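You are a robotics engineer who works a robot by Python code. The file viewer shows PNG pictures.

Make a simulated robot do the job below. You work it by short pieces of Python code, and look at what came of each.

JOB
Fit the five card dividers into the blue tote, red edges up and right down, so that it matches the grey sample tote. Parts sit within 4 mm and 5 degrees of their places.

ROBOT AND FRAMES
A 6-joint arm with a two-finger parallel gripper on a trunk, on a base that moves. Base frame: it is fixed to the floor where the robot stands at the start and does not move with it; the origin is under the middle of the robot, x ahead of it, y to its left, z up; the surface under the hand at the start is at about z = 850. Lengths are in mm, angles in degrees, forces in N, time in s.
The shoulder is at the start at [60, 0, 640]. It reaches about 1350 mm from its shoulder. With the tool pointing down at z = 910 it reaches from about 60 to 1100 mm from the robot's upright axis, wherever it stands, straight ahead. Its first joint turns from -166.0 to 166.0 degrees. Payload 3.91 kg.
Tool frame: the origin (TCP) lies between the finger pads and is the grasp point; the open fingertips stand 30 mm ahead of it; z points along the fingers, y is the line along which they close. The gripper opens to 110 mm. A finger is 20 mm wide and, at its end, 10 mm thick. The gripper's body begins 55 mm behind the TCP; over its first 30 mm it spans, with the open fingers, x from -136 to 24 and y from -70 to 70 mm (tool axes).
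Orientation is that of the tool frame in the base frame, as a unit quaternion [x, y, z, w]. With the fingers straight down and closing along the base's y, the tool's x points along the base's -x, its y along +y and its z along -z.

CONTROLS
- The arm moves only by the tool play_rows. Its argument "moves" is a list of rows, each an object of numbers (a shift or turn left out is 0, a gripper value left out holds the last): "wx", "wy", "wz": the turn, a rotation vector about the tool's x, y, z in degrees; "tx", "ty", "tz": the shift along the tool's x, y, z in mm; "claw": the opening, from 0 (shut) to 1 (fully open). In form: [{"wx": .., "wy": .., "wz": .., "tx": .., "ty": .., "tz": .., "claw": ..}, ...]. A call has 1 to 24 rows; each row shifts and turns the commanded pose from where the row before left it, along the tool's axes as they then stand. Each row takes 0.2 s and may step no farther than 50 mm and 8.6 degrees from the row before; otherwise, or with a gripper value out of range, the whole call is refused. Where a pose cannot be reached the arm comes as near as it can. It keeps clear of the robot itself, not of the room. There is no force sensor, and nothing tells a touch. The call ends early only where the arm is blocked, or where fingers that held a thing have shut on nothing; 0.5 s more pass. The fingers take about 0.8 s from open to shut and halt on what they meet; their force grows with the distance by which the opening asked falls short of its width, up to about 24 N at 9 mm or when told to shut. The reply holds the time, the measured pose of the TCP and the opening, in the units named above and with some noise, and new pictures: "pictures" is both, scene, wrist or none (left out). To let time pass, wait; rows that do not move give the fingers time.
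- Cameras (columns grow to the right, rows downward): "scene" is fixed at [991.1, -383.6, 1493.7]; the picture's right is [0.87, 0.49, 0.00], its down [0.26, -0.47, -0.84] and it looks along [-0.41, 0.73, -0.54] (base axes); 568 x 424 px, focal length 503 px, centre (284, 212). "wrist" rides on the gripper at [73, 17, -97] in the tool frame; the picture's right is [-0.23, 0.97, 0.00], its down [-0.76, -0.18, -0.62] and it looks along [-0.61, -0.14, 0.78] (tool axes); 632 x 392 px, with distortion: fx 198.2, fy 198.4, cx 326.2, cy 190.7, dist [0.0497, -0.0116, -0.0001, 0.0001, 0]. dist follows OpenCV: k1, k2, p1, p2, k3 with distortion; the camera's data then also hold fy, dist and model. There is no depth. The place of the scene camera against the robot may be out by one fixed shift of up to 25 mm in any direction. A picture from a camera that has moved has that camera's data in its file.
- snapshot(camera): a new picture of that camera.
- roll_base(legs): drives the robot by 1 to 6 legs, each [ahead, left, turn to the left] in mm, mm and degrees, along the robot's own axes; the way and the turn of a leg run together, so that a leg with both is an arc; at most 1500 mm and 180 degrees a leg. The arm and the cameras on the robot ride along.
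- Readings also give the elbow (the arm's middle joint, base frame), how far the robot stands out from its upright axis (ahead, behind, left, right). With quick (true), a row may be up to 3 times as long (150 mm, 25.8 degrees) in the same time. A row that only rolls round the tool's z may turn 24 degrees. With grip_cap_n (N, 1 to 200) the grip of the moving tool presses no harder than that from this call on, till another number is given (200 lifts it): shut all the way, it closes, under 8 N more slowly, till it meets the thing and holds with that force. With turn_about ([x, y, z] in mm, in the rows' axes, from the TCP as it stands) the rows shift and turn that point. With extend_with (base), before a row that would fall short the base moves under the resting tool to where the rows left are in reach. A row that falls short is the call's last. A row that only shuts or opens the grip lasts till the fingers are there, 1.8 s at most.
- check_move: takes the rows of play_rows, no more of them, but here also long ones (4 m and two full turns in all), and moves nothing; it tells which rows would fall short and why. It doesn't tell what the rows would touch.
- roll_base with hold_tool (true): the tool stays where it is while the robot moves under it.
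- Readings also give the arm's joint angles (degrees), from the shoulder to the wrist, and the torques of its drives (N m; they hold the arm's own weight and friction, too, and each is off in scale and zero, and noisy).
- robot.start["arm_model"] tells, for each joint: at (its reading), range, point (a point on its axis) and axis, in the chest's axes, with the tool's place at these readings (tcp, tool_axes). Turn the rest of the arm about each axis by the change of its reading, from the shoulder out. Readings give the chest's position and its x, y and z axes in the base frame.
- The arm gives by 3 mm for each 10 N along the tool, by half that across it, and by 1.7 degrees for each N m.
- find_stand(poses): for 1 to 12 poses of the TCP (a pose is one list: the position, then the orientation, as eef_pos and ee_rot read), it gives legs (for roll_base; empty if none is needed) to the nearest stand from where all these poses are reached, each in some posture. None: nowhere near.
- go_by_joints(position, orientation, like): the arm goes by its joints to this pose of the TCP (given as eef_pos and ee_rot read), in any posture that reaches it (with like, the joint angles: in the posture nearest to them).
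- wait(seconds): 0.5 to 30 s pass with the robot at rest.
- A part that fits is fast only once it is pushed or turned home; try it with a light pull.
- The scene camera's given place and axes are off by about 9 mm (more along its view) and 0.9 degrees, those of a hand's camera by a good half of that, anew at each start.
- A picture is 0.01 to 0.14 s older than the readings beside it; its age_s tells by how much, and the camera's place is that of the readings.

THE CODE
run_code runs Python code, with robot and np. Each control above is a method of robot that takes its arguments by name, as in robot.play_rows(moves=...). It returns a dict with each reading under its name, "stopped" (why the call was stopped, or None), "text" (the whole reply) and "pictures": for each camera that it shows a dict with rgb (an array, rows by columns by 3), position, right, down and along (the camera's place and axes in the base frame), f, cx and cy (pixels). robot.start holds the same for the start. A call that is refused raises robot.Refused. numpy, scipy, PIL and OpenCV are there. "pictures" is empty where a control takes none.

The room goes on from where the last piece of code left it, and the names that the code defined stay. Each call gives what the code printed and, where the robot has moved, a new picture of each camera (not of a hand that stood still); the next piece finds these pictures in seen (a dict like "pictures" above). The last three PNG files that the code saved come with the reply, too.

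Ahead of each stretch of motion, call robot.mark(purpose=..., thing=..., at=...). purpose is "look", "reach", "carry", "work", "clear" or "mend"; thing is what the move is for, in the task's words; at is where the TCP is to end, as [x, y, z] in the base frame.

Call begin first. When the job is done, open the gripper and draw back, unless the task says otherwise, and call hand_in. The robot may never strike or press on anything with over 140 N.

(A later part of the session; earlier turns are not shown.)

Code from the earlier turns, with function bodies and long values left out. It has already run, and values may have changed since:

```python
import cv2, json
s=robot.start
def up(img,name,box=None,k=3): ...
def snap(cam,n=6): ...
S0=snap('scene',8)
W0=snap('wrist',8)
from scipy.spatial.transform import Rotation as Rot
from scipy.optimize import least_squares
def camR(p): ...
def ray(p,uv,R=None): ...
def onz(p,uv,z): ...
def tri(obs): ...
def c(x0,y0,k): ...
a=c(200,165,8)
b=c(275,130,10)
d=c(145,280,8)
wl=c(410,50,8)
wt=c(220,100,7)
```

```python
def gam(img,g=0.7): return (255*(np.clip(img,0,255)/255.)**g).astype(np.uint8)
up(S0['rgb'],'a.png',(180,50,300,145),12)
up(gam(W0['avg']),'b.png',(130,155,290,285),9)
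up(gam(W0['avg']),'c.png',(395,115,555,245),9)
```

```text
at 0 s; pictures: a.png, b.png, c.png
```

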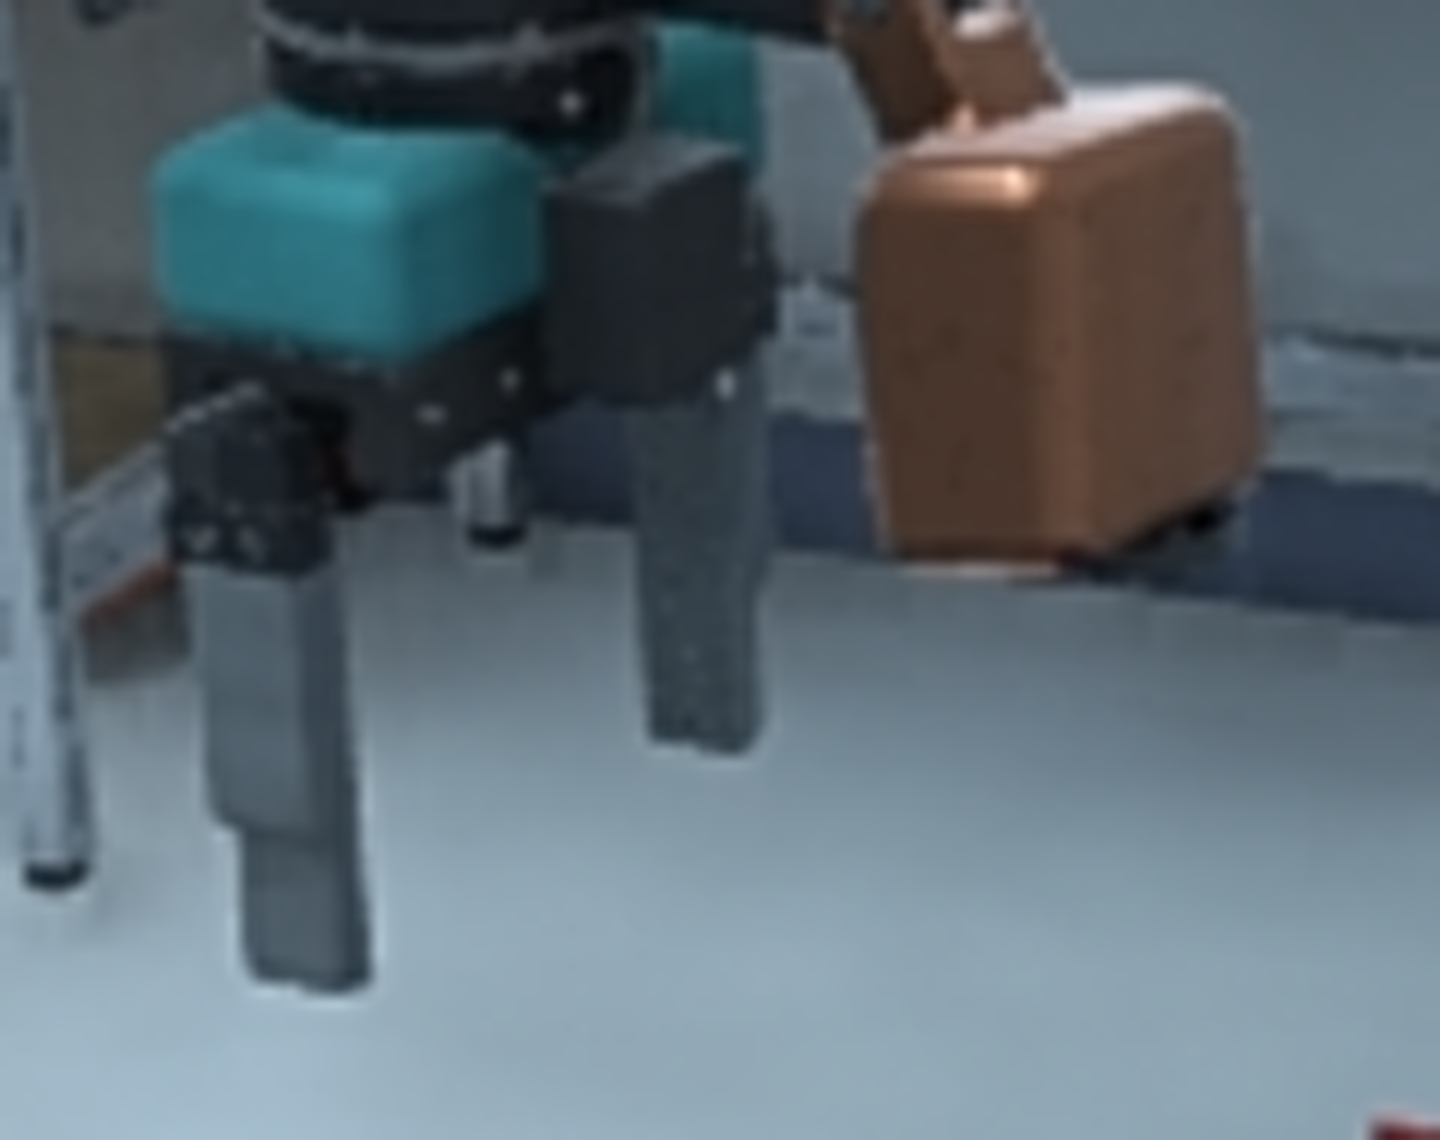

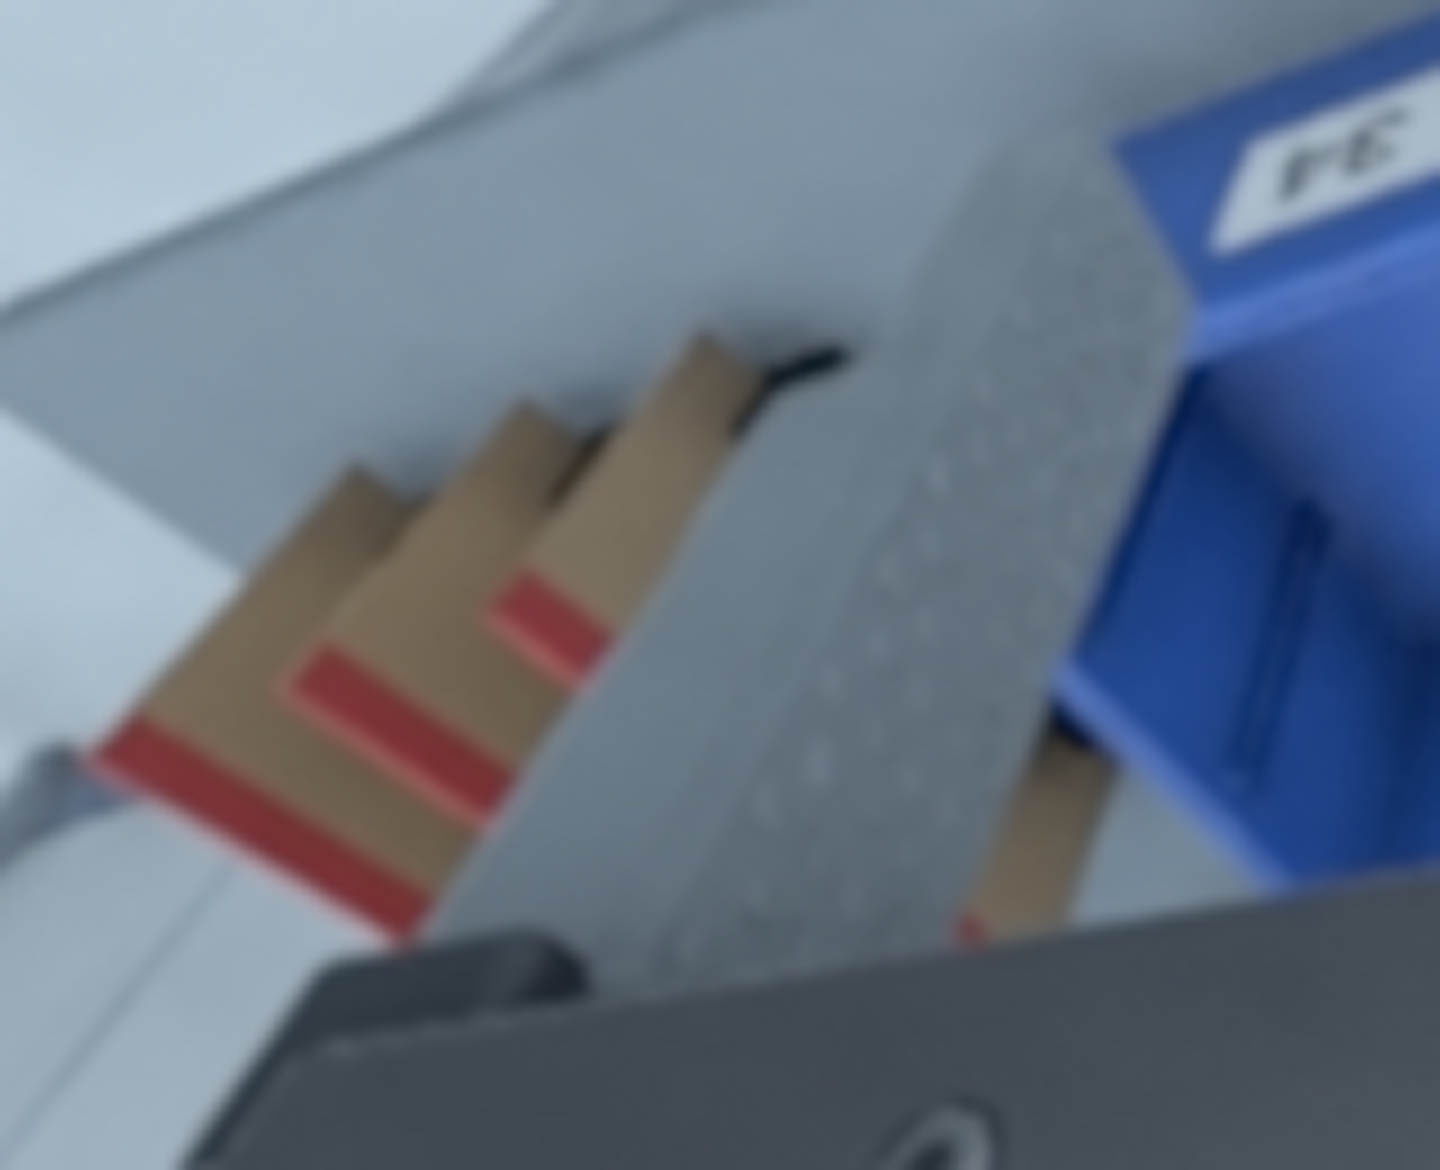

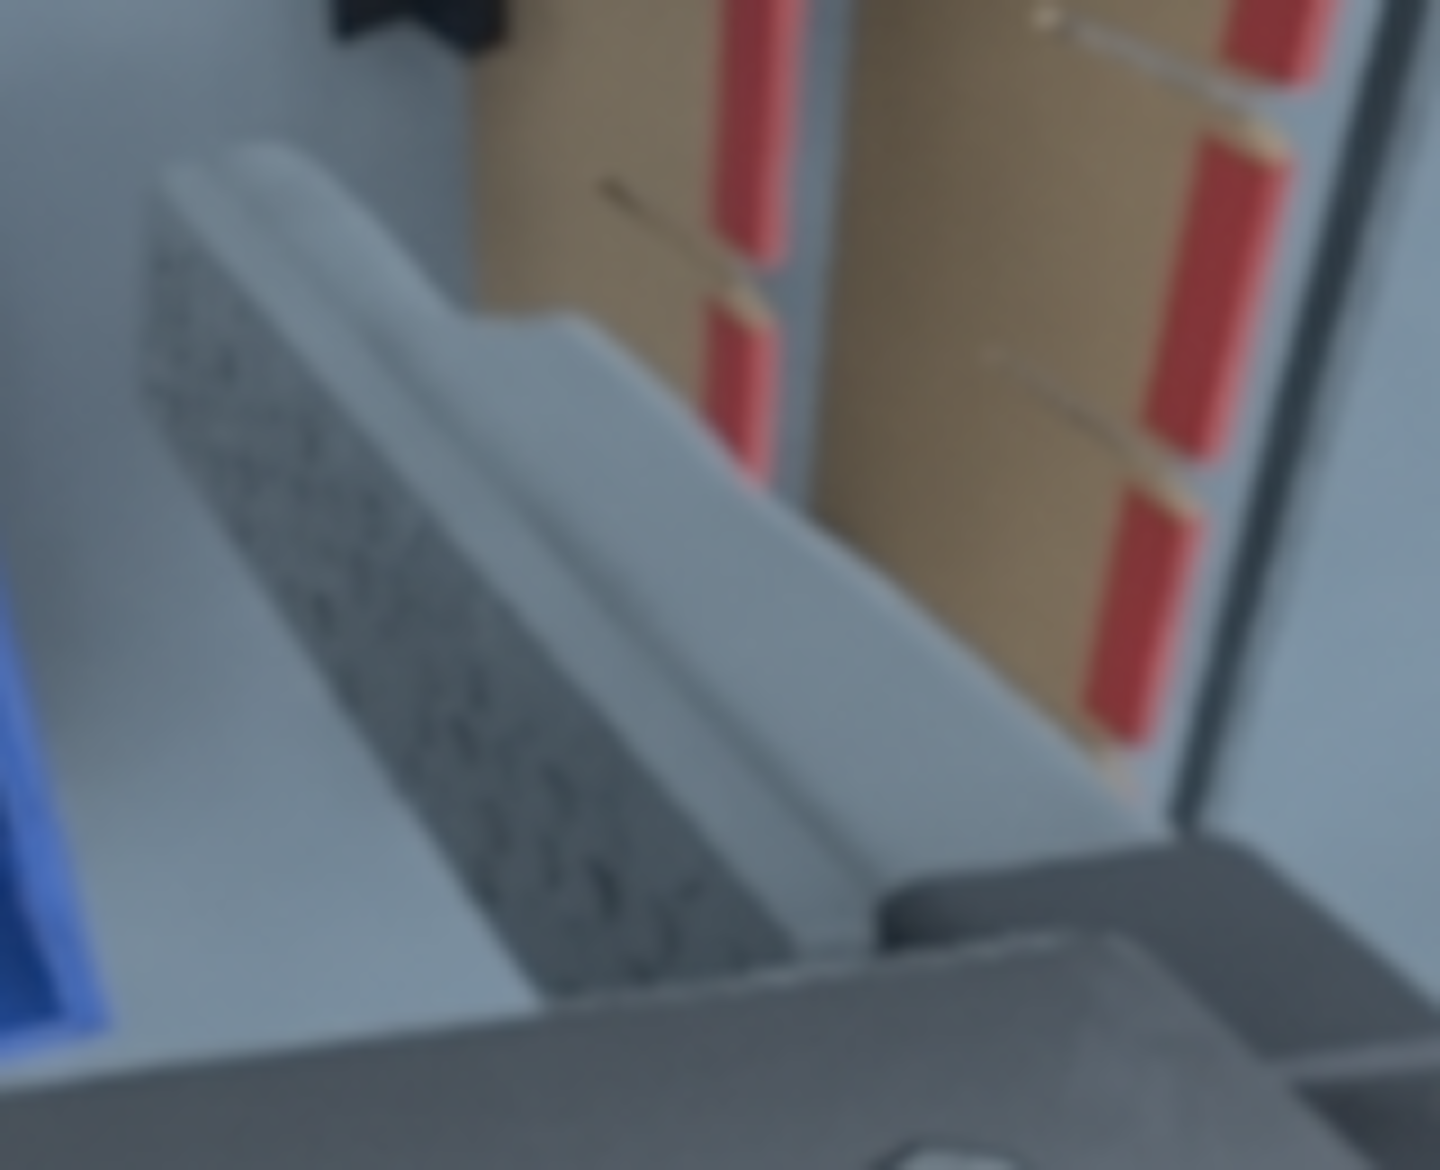

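```python
src=r'''
def Rz(a): 
    a=np.radians(a); return np.array([[np.cos(a),-np.sin(a),0],[np.sin(a),np.cos(a),0],[0,0,1]])
def Rv(v): return cv2.Rodrigues(np.radians(np.array(v,float)))[0]
RD=np.diag([-1.,1,-1])
RWC=RD.T@camR(W0); TWC=np.array([73.03,17.06,-97.])
RSC=camR(S0); TSC=np.array(S0['position'])
P={}; PR={}
def par(n,v,s): P[n]=float(v); PR[n]=(float(v),s)
def v3(Q,n): return np.array([Q[n+'0'],Q[n+'1'],Q[n+'2']])
def par3(n,v,s):
    for i in range(3): par(n+str(i),v[i],s if np.isscalar(s) else s[i])
par3('sct',[0,0,0],15);par3('scr',[0,0,0],.8);par3('wct',[0,0,0],4);par3('wcr',[0,0,0],.5)
par('sf',0,0.002);par('wf',0,0.002)
par('zt',850,3)
par('RL',146,10);par('RW',99,10);par('TH',110,10);par('lip',5,3);par('wall',3,2);par('fl',3,1);par('rimd',8,3)
par('LL',137,10);par('SL',90,10);par('DH',100,10);par('DT',3.5,1);par('RB',12,3)
par('pL',69,5);par('pS',61,5)
par('fw',10,.3);par('fz',30,.3)
def addobj(n,x,y,yaw,lean=1.):
    par(n+'x',x,50);par(n+'y',y,50);par(n+'a',yaw,10)
    if n[0]!='T': par(n+'l',0,lean); par(n+'z',0,.01)
par('dz',2,3)
POSE={}; VIEW={}
def addpose(n,pos,R,sp=.3,sr=.1):
    POSE[n]=(np.array(pos,float),R); par3('p_'+n+'t',[0,0,0],sp); par3('p_'+n+'r',[0,0,0],sr)
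def toolpose(Q,n):
    t,R=POSE[n]; return t+v3(Q,'p_'+n+'t'), Rv(v3(Q,'p_'+n+'r'))@R
def campose(Q,v):
    if v[0]=='s': return TSC+v3(Q,'sct'), RSC@Rv(v3(Q,'scr'))
    t,R=toolpose(Q,v[1:]); return t+R@(TWC+v3(Q,'wct')), R@RWC@Rv(v3(Q,'wcr'))
def proj(Q,v,X,cp=None):
    t,R=cp if cp is not None else campose(Q,v); Y=(np.atleast_2d(X)-t)@R; x=Y[:,0]/Y[:,2]; y=Y[:,1]/Y[:,2]
    if v[0]=='s':
        f=503.3*(1+Q['sf']); return np.c_[284+f*x,212+f*y]
    r2=x*x+y*y; k=1+.0497*r2-.0116*r2*r2; p1,p2=-1e-4,1e-4
    xd=x*k+2*p1*x*y+p2*(r2+2*x*x); yd=y*k+p1*(r2+2*y*y)+2*p2*x*y
    return np.c_[326.2+.5+198.2*(1+Q['wf'])*xd,190.7+.5+198.4*(1+Q['wf'])*yd]
def frame(Q,o,v):
    if o=='G': return toolpose(Q,v[1:])
    if o[0]=='T': return np.array([Q[o+'x'],Q[o+'y'],Q['zt']]),Rz(Q[o+'a'])
    if o[0]=='H':
        t,R=toolpose(Q,v[1:]); Rr=Rv(v3(Q,o+'r')); return t+R@Rr@(v3(Q,o+'t')+[0,0,Q['DH']]), R@Rr@RD
    return np.array([Q[o+'x'],Q[o+'y'],Q['zt']+Q['dz']+Q[o+'z']]),Rz(Q[o+'a'])@Rv([Q[o+'l'],0,0])
_cc={}
def ev(Q,e):
    if e not in _cc: _cc[e]=compile(e,'e','eval')
    return np.array(eval(_cc[e],{},Q),float)
def world(Q,o,v,e):
    t,R=frame(Q,o,v); return t+ev(Q,e)@R.T
'''
exec(src)
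addobj('T',622,352,100.3)
addobj('L1',600,641,10.5);addobj('L2',587,710,10.5)
addobj('S1',665,105,10.5);addobj('S2',675,48,10.5);addobj('S3',685,-10,10.5)
addpose('0',s['eef_pos'],Rot.from_quat(s['ee_rot']).as_matrix())
VIEW['s0']=S0;VIEW['w0']=W0
g=c(180,50,12);fl=c(130,155,9);fr=c(395,115,9)
PTS=[('s0','T','RL,RW,TH',a(583,108)),('s0','T','RL,-RW,TH',a(1298,225)),('s0','T','-RL,-RW,TH',a(1005,918)),('s0','T','-RL,RW,TH',a(113,735)),
('s0','T','RL-lip-wall,RW-lip-wall,TH',a(598,130)),('s0','T','RL-lip-wall,-RW+lip+wall,TH',a(1255,237)),('s0','T','-RL+lip+wall,RW-lip-wall,TH',a(165,718)),
('s0','T','-RL+lip,-RW+lip,0',a(975,1270)),
('w0','T','RL-lip,RW-lip,0',wt(1052,170)),('w0','T','RL,-RW,TH',wt(1313,903)),('w0','T','RL,RW,TH-rimd',wt(1150,292)),
('s0','L1','-LL,0,DH',b(112,248)),('s0','L1','LL,0,DH',b(1277,425)),('s0','L1','LL,0,0',b(1225,788)),
('s0','L2','-LL,0,DH',b(195,135)),('s0','L2','LL,0,DH',b(1313,292)),('s0','L2','LL,0,0',b(1262,648)),
('w0','L1','-LL,0,DH',wl(600,398)),('w0','L1','-LL,0,0',wl(295,272)),('w0','L2','-LL,0,DH',wl(1143,190)),('w0','L2','-LL,0,0',wl(692,103)),
('s0','L1','-pL,-DT/2,DH/2',b(379,470)),('s0','L1','0,-DT/2,DH/2',b(660,522)),('s0','L1','pL,-DT/2,DH/2',b(950,572)),
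('w0','L2','-pL,0,DH/2',wl(808,533)),('w0','L2','0,0,DH/2',wl(762,835)),
('s0','S1','-SL,0,DH',d(392,103)),('s0','S1','SL,0,DH',d(1272,315)),('s0','S1','SL,0,0',d(1260,675)),
('s0','S2','-SL,0,DH',d(247,303)),('s0','S2','SL,0,DH',d(1175,542)),('s0','S2','SL,0,0',d(1165,908)),
('s0','S3','-SL,0,DH',d(80,530)),('s0','S3','SL,0,DH',d(1062,798)),('s0','S3','-SL,0,0',d(148,888)),
('w0','S1','-SL,0,DH',fl(483,612)),('w0','S2','-SL,0,DH',fl(277,686)),('w0','S3','-SL,0,DH',fl(84,762)),
('w0','S1','-SL,0,0',fl(705,330)),('w0','S2','-SL,0,0',fl(527,397)),('w0','S3','-SL,0,0',fl(355,462)),
('w0','G','fw,55,fz',fr(155,172)),('w0','G','-fw,55,fz',fr(138,400)),('w0','G','-fw,-55,fz',fl(1200,305)),('w0','G','fw,-55,fz',fl(1093,115)),
('s0','G','fw,55,fz',g(652,742)),('s0','G','-fw,55,fz',g(740,757)),('s0','G','fw,-65,fz',g(252,982)),('s0','G','-fw,-65,fz',g(348,998)),
]
def solvepts():
    names=list(P)
    def f(x):
        Q=dict(zip(names,x)); r=[(proj(Q,v,world(Q,o,v,e))[0]-uv)/.4 for v,o,e,uv in PTS]
        return np.r_[np.ravel(r),[(Q[n]-PR[n][0])/PR[n][1] for n in names]]
    r=least_squares(f,[P[n] for n in names],loss='soft_l1',f_scale=2,x_scale='jac')
    sd=np.sqrt(np.diag(np.linalg.inv(r.jac.T@r.jac)))
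    P.update(zip(names,r.x))
    print('; '.join(f'{n} {P[n]:.2f}±{e:.2f}' for n,e in zip(names,sd)))
    res=r.fun[:2*len(PTS)].reshape(-1,2)*.4
    print('rms',res.std())
    for p_,e in zip(PTS,res):
        if np.abs(e).max()>.7: print(p_[:3],e)
solvepts()
```

```text
sct0 3.31±5.54; sct1 15.49±4.93; sct2 5.17±4.31; scr0 0.29±0.15; scr1 0.37±0.20; scr2 0.55±0.15; wct0 -1.95±0.52; wct1 -3.29±0.55; wct2 5.44±0.61; wcr0 -0.03±0.21; wcr1 0.15±0.18; wcr2 0.15±0.13; sf 0.00±0.00; wf -0.00±0.00; zt 852.11±2.04; RL 151.02±0.96; RW 101.50±0.74; TH 104.83±1.33; lip 5.51±0.64; wall 3.23±0.76; fl 3.00±1.00; rimd 8.84±1.53; LL 140.98±0.86; SL 92.20±0.73; DH 98.59±0.81; DT 3.76±0.96; RB 12.00±3.00; pL 70.86±0.68; pS 61.00±5.00; fw 9.62±0.15; fz 30.00±0.30; dz 6.39±1.49; Tx 618.67±1.62; Ty 358.66±1.19; Ta 99.86±0.22; L1x 600.87±1.59; L1y 633.56±1.98; L1a 8.98±0.44; L1l -0.30±0.40; L1z -0.00±0.01; L2x 588.65±1.64; L2y 701.81±2.05; L2a 9.21±0.33; L2l 0.31±0.41; L2z 0.00±0.01; S1x 662.22±2.19; S1y 113.95±2.27; S1a 9.55±0.39; S1l -0.05±0.49; S1z -0.00±0.01; S2x 672.25±2.36; S2y 55.73±2.58; S2a 9.57±0.36; S2l -0.14±0.47; S2z -0.00±0.01; S3x 682.19±2.55; S3y -1.78±2.91; S3a 10.01±0.36; S3l 0.14±0.48; S3z 0.00±0.01; p_0t0 -0.00±0.30; p_0t1 -0.01±0.30; p_0t2 -0.02±0.30; p_0r0 0.02±0.09; p_0r1 -0.00±0.10; p_0r2 0.00±0.10
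rms 0.28615787532472836
('s0', 'T', '-RL,-RW,TH') [0.15 0.72]
('w0', 'L2', '-pL,0,DH/2') [0.81 0.06]
at 0 s; pictures: none, as the robot has not moved
```

```python
CMD={'p':np.array(s['eef_pos'],float),'R':RD.copy(),'c':1.0}
def RT(yaw): return Rz(yaw)@RD
def mkrows(poses,claws=None):
    p,R=CMD['p'].copy(),CMD['R'].copy(); rows=[]
    for i,(q,S) in enumerate(poses):
        t=R.T@(np.array(q)-p); w=np.degrees(Rot.from_matrix(R.T@S).as_rotvec())
        row=dict(tx=t[0],ty=t[1],tz=t[2],wx=w[0],wy=w[1],wz=w[2])
        if claws is not None and claws[i] is not None: row['claw']=claws[i]
        rows.append({k:float(v) for k,v in row.items()}); p,R=np.array(q,float),S
    return rows
def ease(n,ramp=2):
    v=np.array([min(1,(i+.6)/(ramp+.6),(n-i-.4)/(ramp+.6)) for i in range(n)]); return np.cumsum(v)/v.sum()
def line(p,R,step=40,rstep=7,ramp=2):
    p=np.array(p,float); w=Rot.from_matrix(CMD['R'].T@R).as_rotvec(); D=np.linalg.norm(p-CMD['p']); A=np.degrees(np.linalg.norm(w))
    for n in range(1,25):
        u=ease(n,ramp); m=np.diff(np.r_[0,u]).max()
        if m*D<=step and m*A<=rstep: break
    return [(CMD['p']+(p-CMD['p'])*k,CMD['R']@Rot.from_rotvec(w*k).as_matrix()) for k in u]
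LOG=[]
def show(r):
    R=Rot.from_quat(r['ee_rot']).as_matrix()
    print('t',r['clock'],'pos',r['eef_pos'],'err',np.array(r['eef_pos'])-CMD['p'],'roterr',np.degrees(Rot.from_matrix(R@CMD['R'].T).as_rotvec()),'grip',r['grip_width'],'stopped',r['stopped'])
    print('   q',r['ee_rot'],'j',r['joint angles'],'tau',r['joint torques'])
def play(poses,claw=None,**kw):
    cl=None
    if claw is not None:
        cl=claw if isinstance(claw,list) else [claw]*len(poses)
    r=robot.play_rows(moves=mkrows(poses,cl),**kw)
    CMD['p'],CMD['R']=np.array(poses[-1][0],float),poses[-1][1]
    LOG.append((CMD['p'].copy(),CMD['R'].copy(),r)); show(r); return r
robot.mark(purpose='reach',thing='first long card divider',at=[601,634,950])
ps=line([601,634,1025],RT(9.2))
r=play(ps,[float(x) for x in np.linspace(1,0.4,len(ps)+1)[1:]])
print(r['text'])
W1=snap('wrist');S1=snap('scene')
R=Rot.from_quat(r['ee_rot']).as_matrix()
print(R.T@(W1['position']-r['eef_pos']), np.degrees(Rot.from_matrix(camR(W1)@RWC.T@R.T).as_rotvec()))
up(gam(W1['avg']),'a.png',None,3)
```

```text
t 3.5 pos [601.1, 632.4, 1026.0] err [ 0.1 -1.6  1. ] roterr [-0.11 -0.12 -0.02] grip 44.1 stopped None
   q [-0.08, 0.997, -0.001, 0.001] j [-49.6, 23.8, 0.0, 63.4, -0.2, 92.5, 40.2] tau [1.78, -47.39, 0.07, -21.53, -0.27, 0.35, -0.37]
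clock: 3.5
eef_pos: [601.1, 632.4, 1026.0]
ee_rot: [-0.08, 0.997, -0.001, 0.001]
grip_width: 44.1
joint angles: [-49.6, 23.8, 0.0, 63.4, -0.2, 92.5, 40.2]
joint torques: [1.78, -47.39, 0.07, -21.53, -0.27, 0.35, -0.37]
elbow: [241.2, 216.5, 1161.6]
joints allow a turn about the tool's z of: [130.0, -210.0]
robot x, y, heading: [-2.7, -1.3, -0.0]
stands out: [744.0, 305.0, 692.0, 305.0]
chest position: [62.4, 2.3, 639.1]
chest axes: [[1.0, 0.0, -0.0036], [0.0, 1.0, -0.0031], [0.0036, 0.0031, 1.0]]
[ 73.66  14.86 -98.67] [ 0.07 -0.04  0.17]
at 3 s; pictures: scene, wrist, a.png
```

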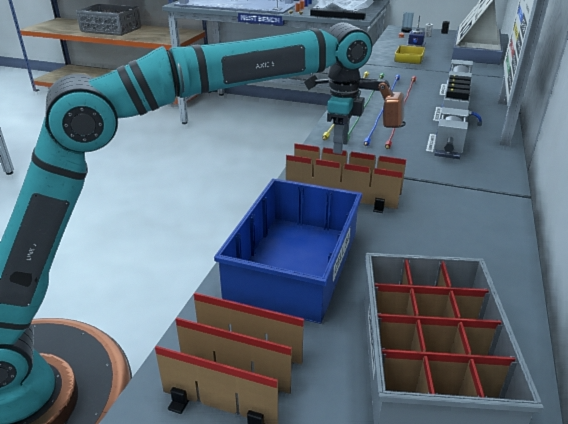

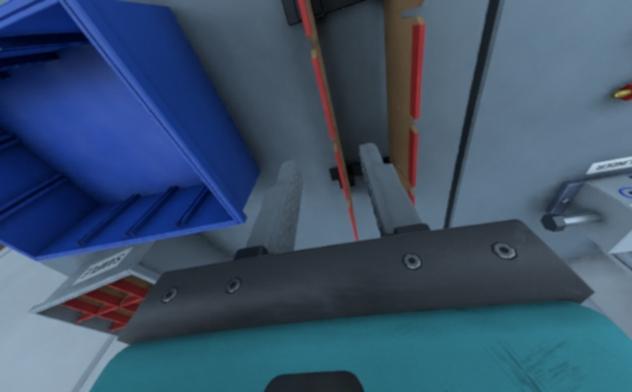

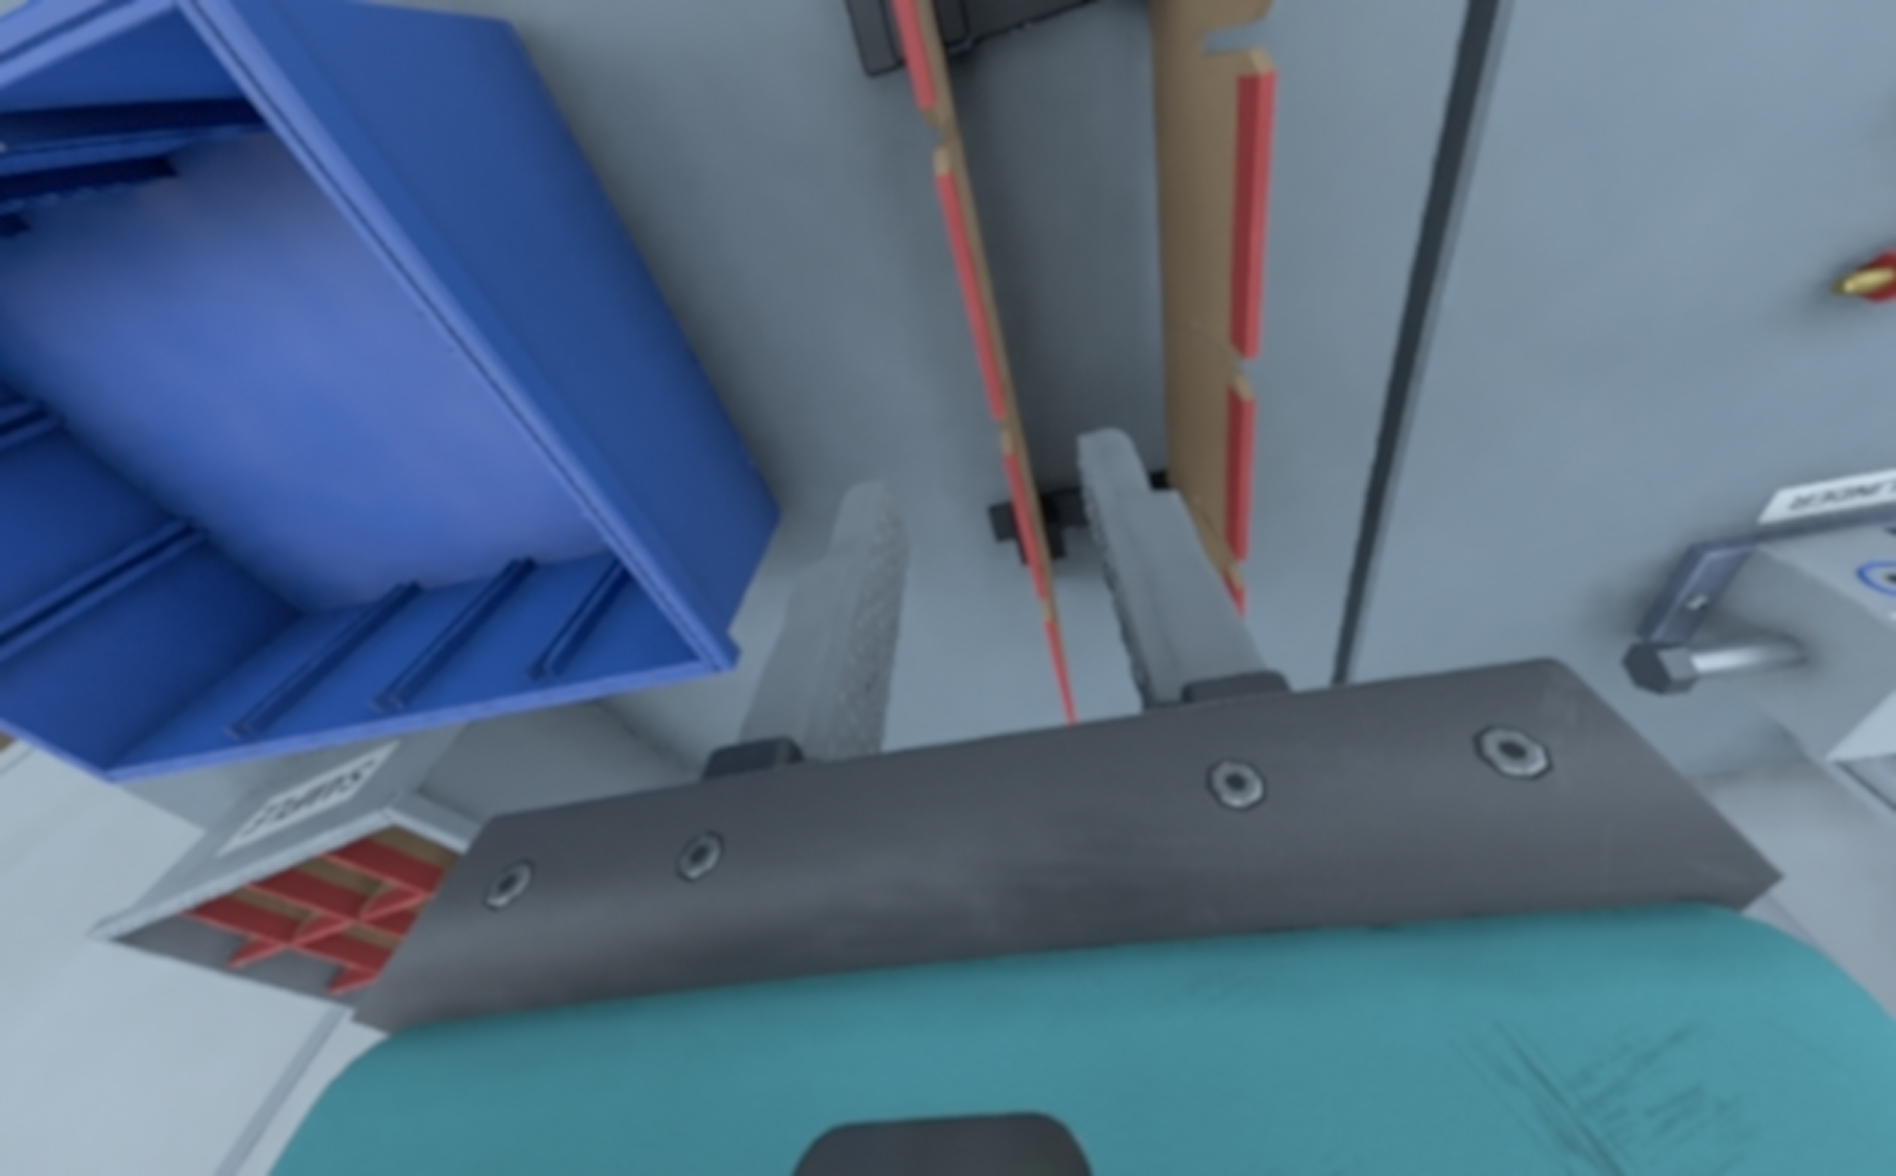

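```python
for p in (W1,seen['wrist']):
    R=camR(p)@RWC.T
    print(p['position'],p['position']-R@[72.7,14.8,-97.8],np.degrees(Rot.from_matrix(R@CMD['R'].T).as_rotvec()))
up(gam(W1['avg']),'a.png',(0,120,270,275),7)
up(gam(W1['avg']),'b.png',(270,0,450,250),6)
up(gam(S1['avg']),'c.png',(280,90,410,220),10)
```

```text
[ 525.8  635.5 1124.5] [ 600.21  632.64 1026.91] [-0.04 -0.16  0.15]
[ 525.8  635.5 1124.5] [ 600.21  632.64 1026.91] [-0.04 -0.16  0.15]
at 3 s; pictures: a.png, b.png, c.png
```

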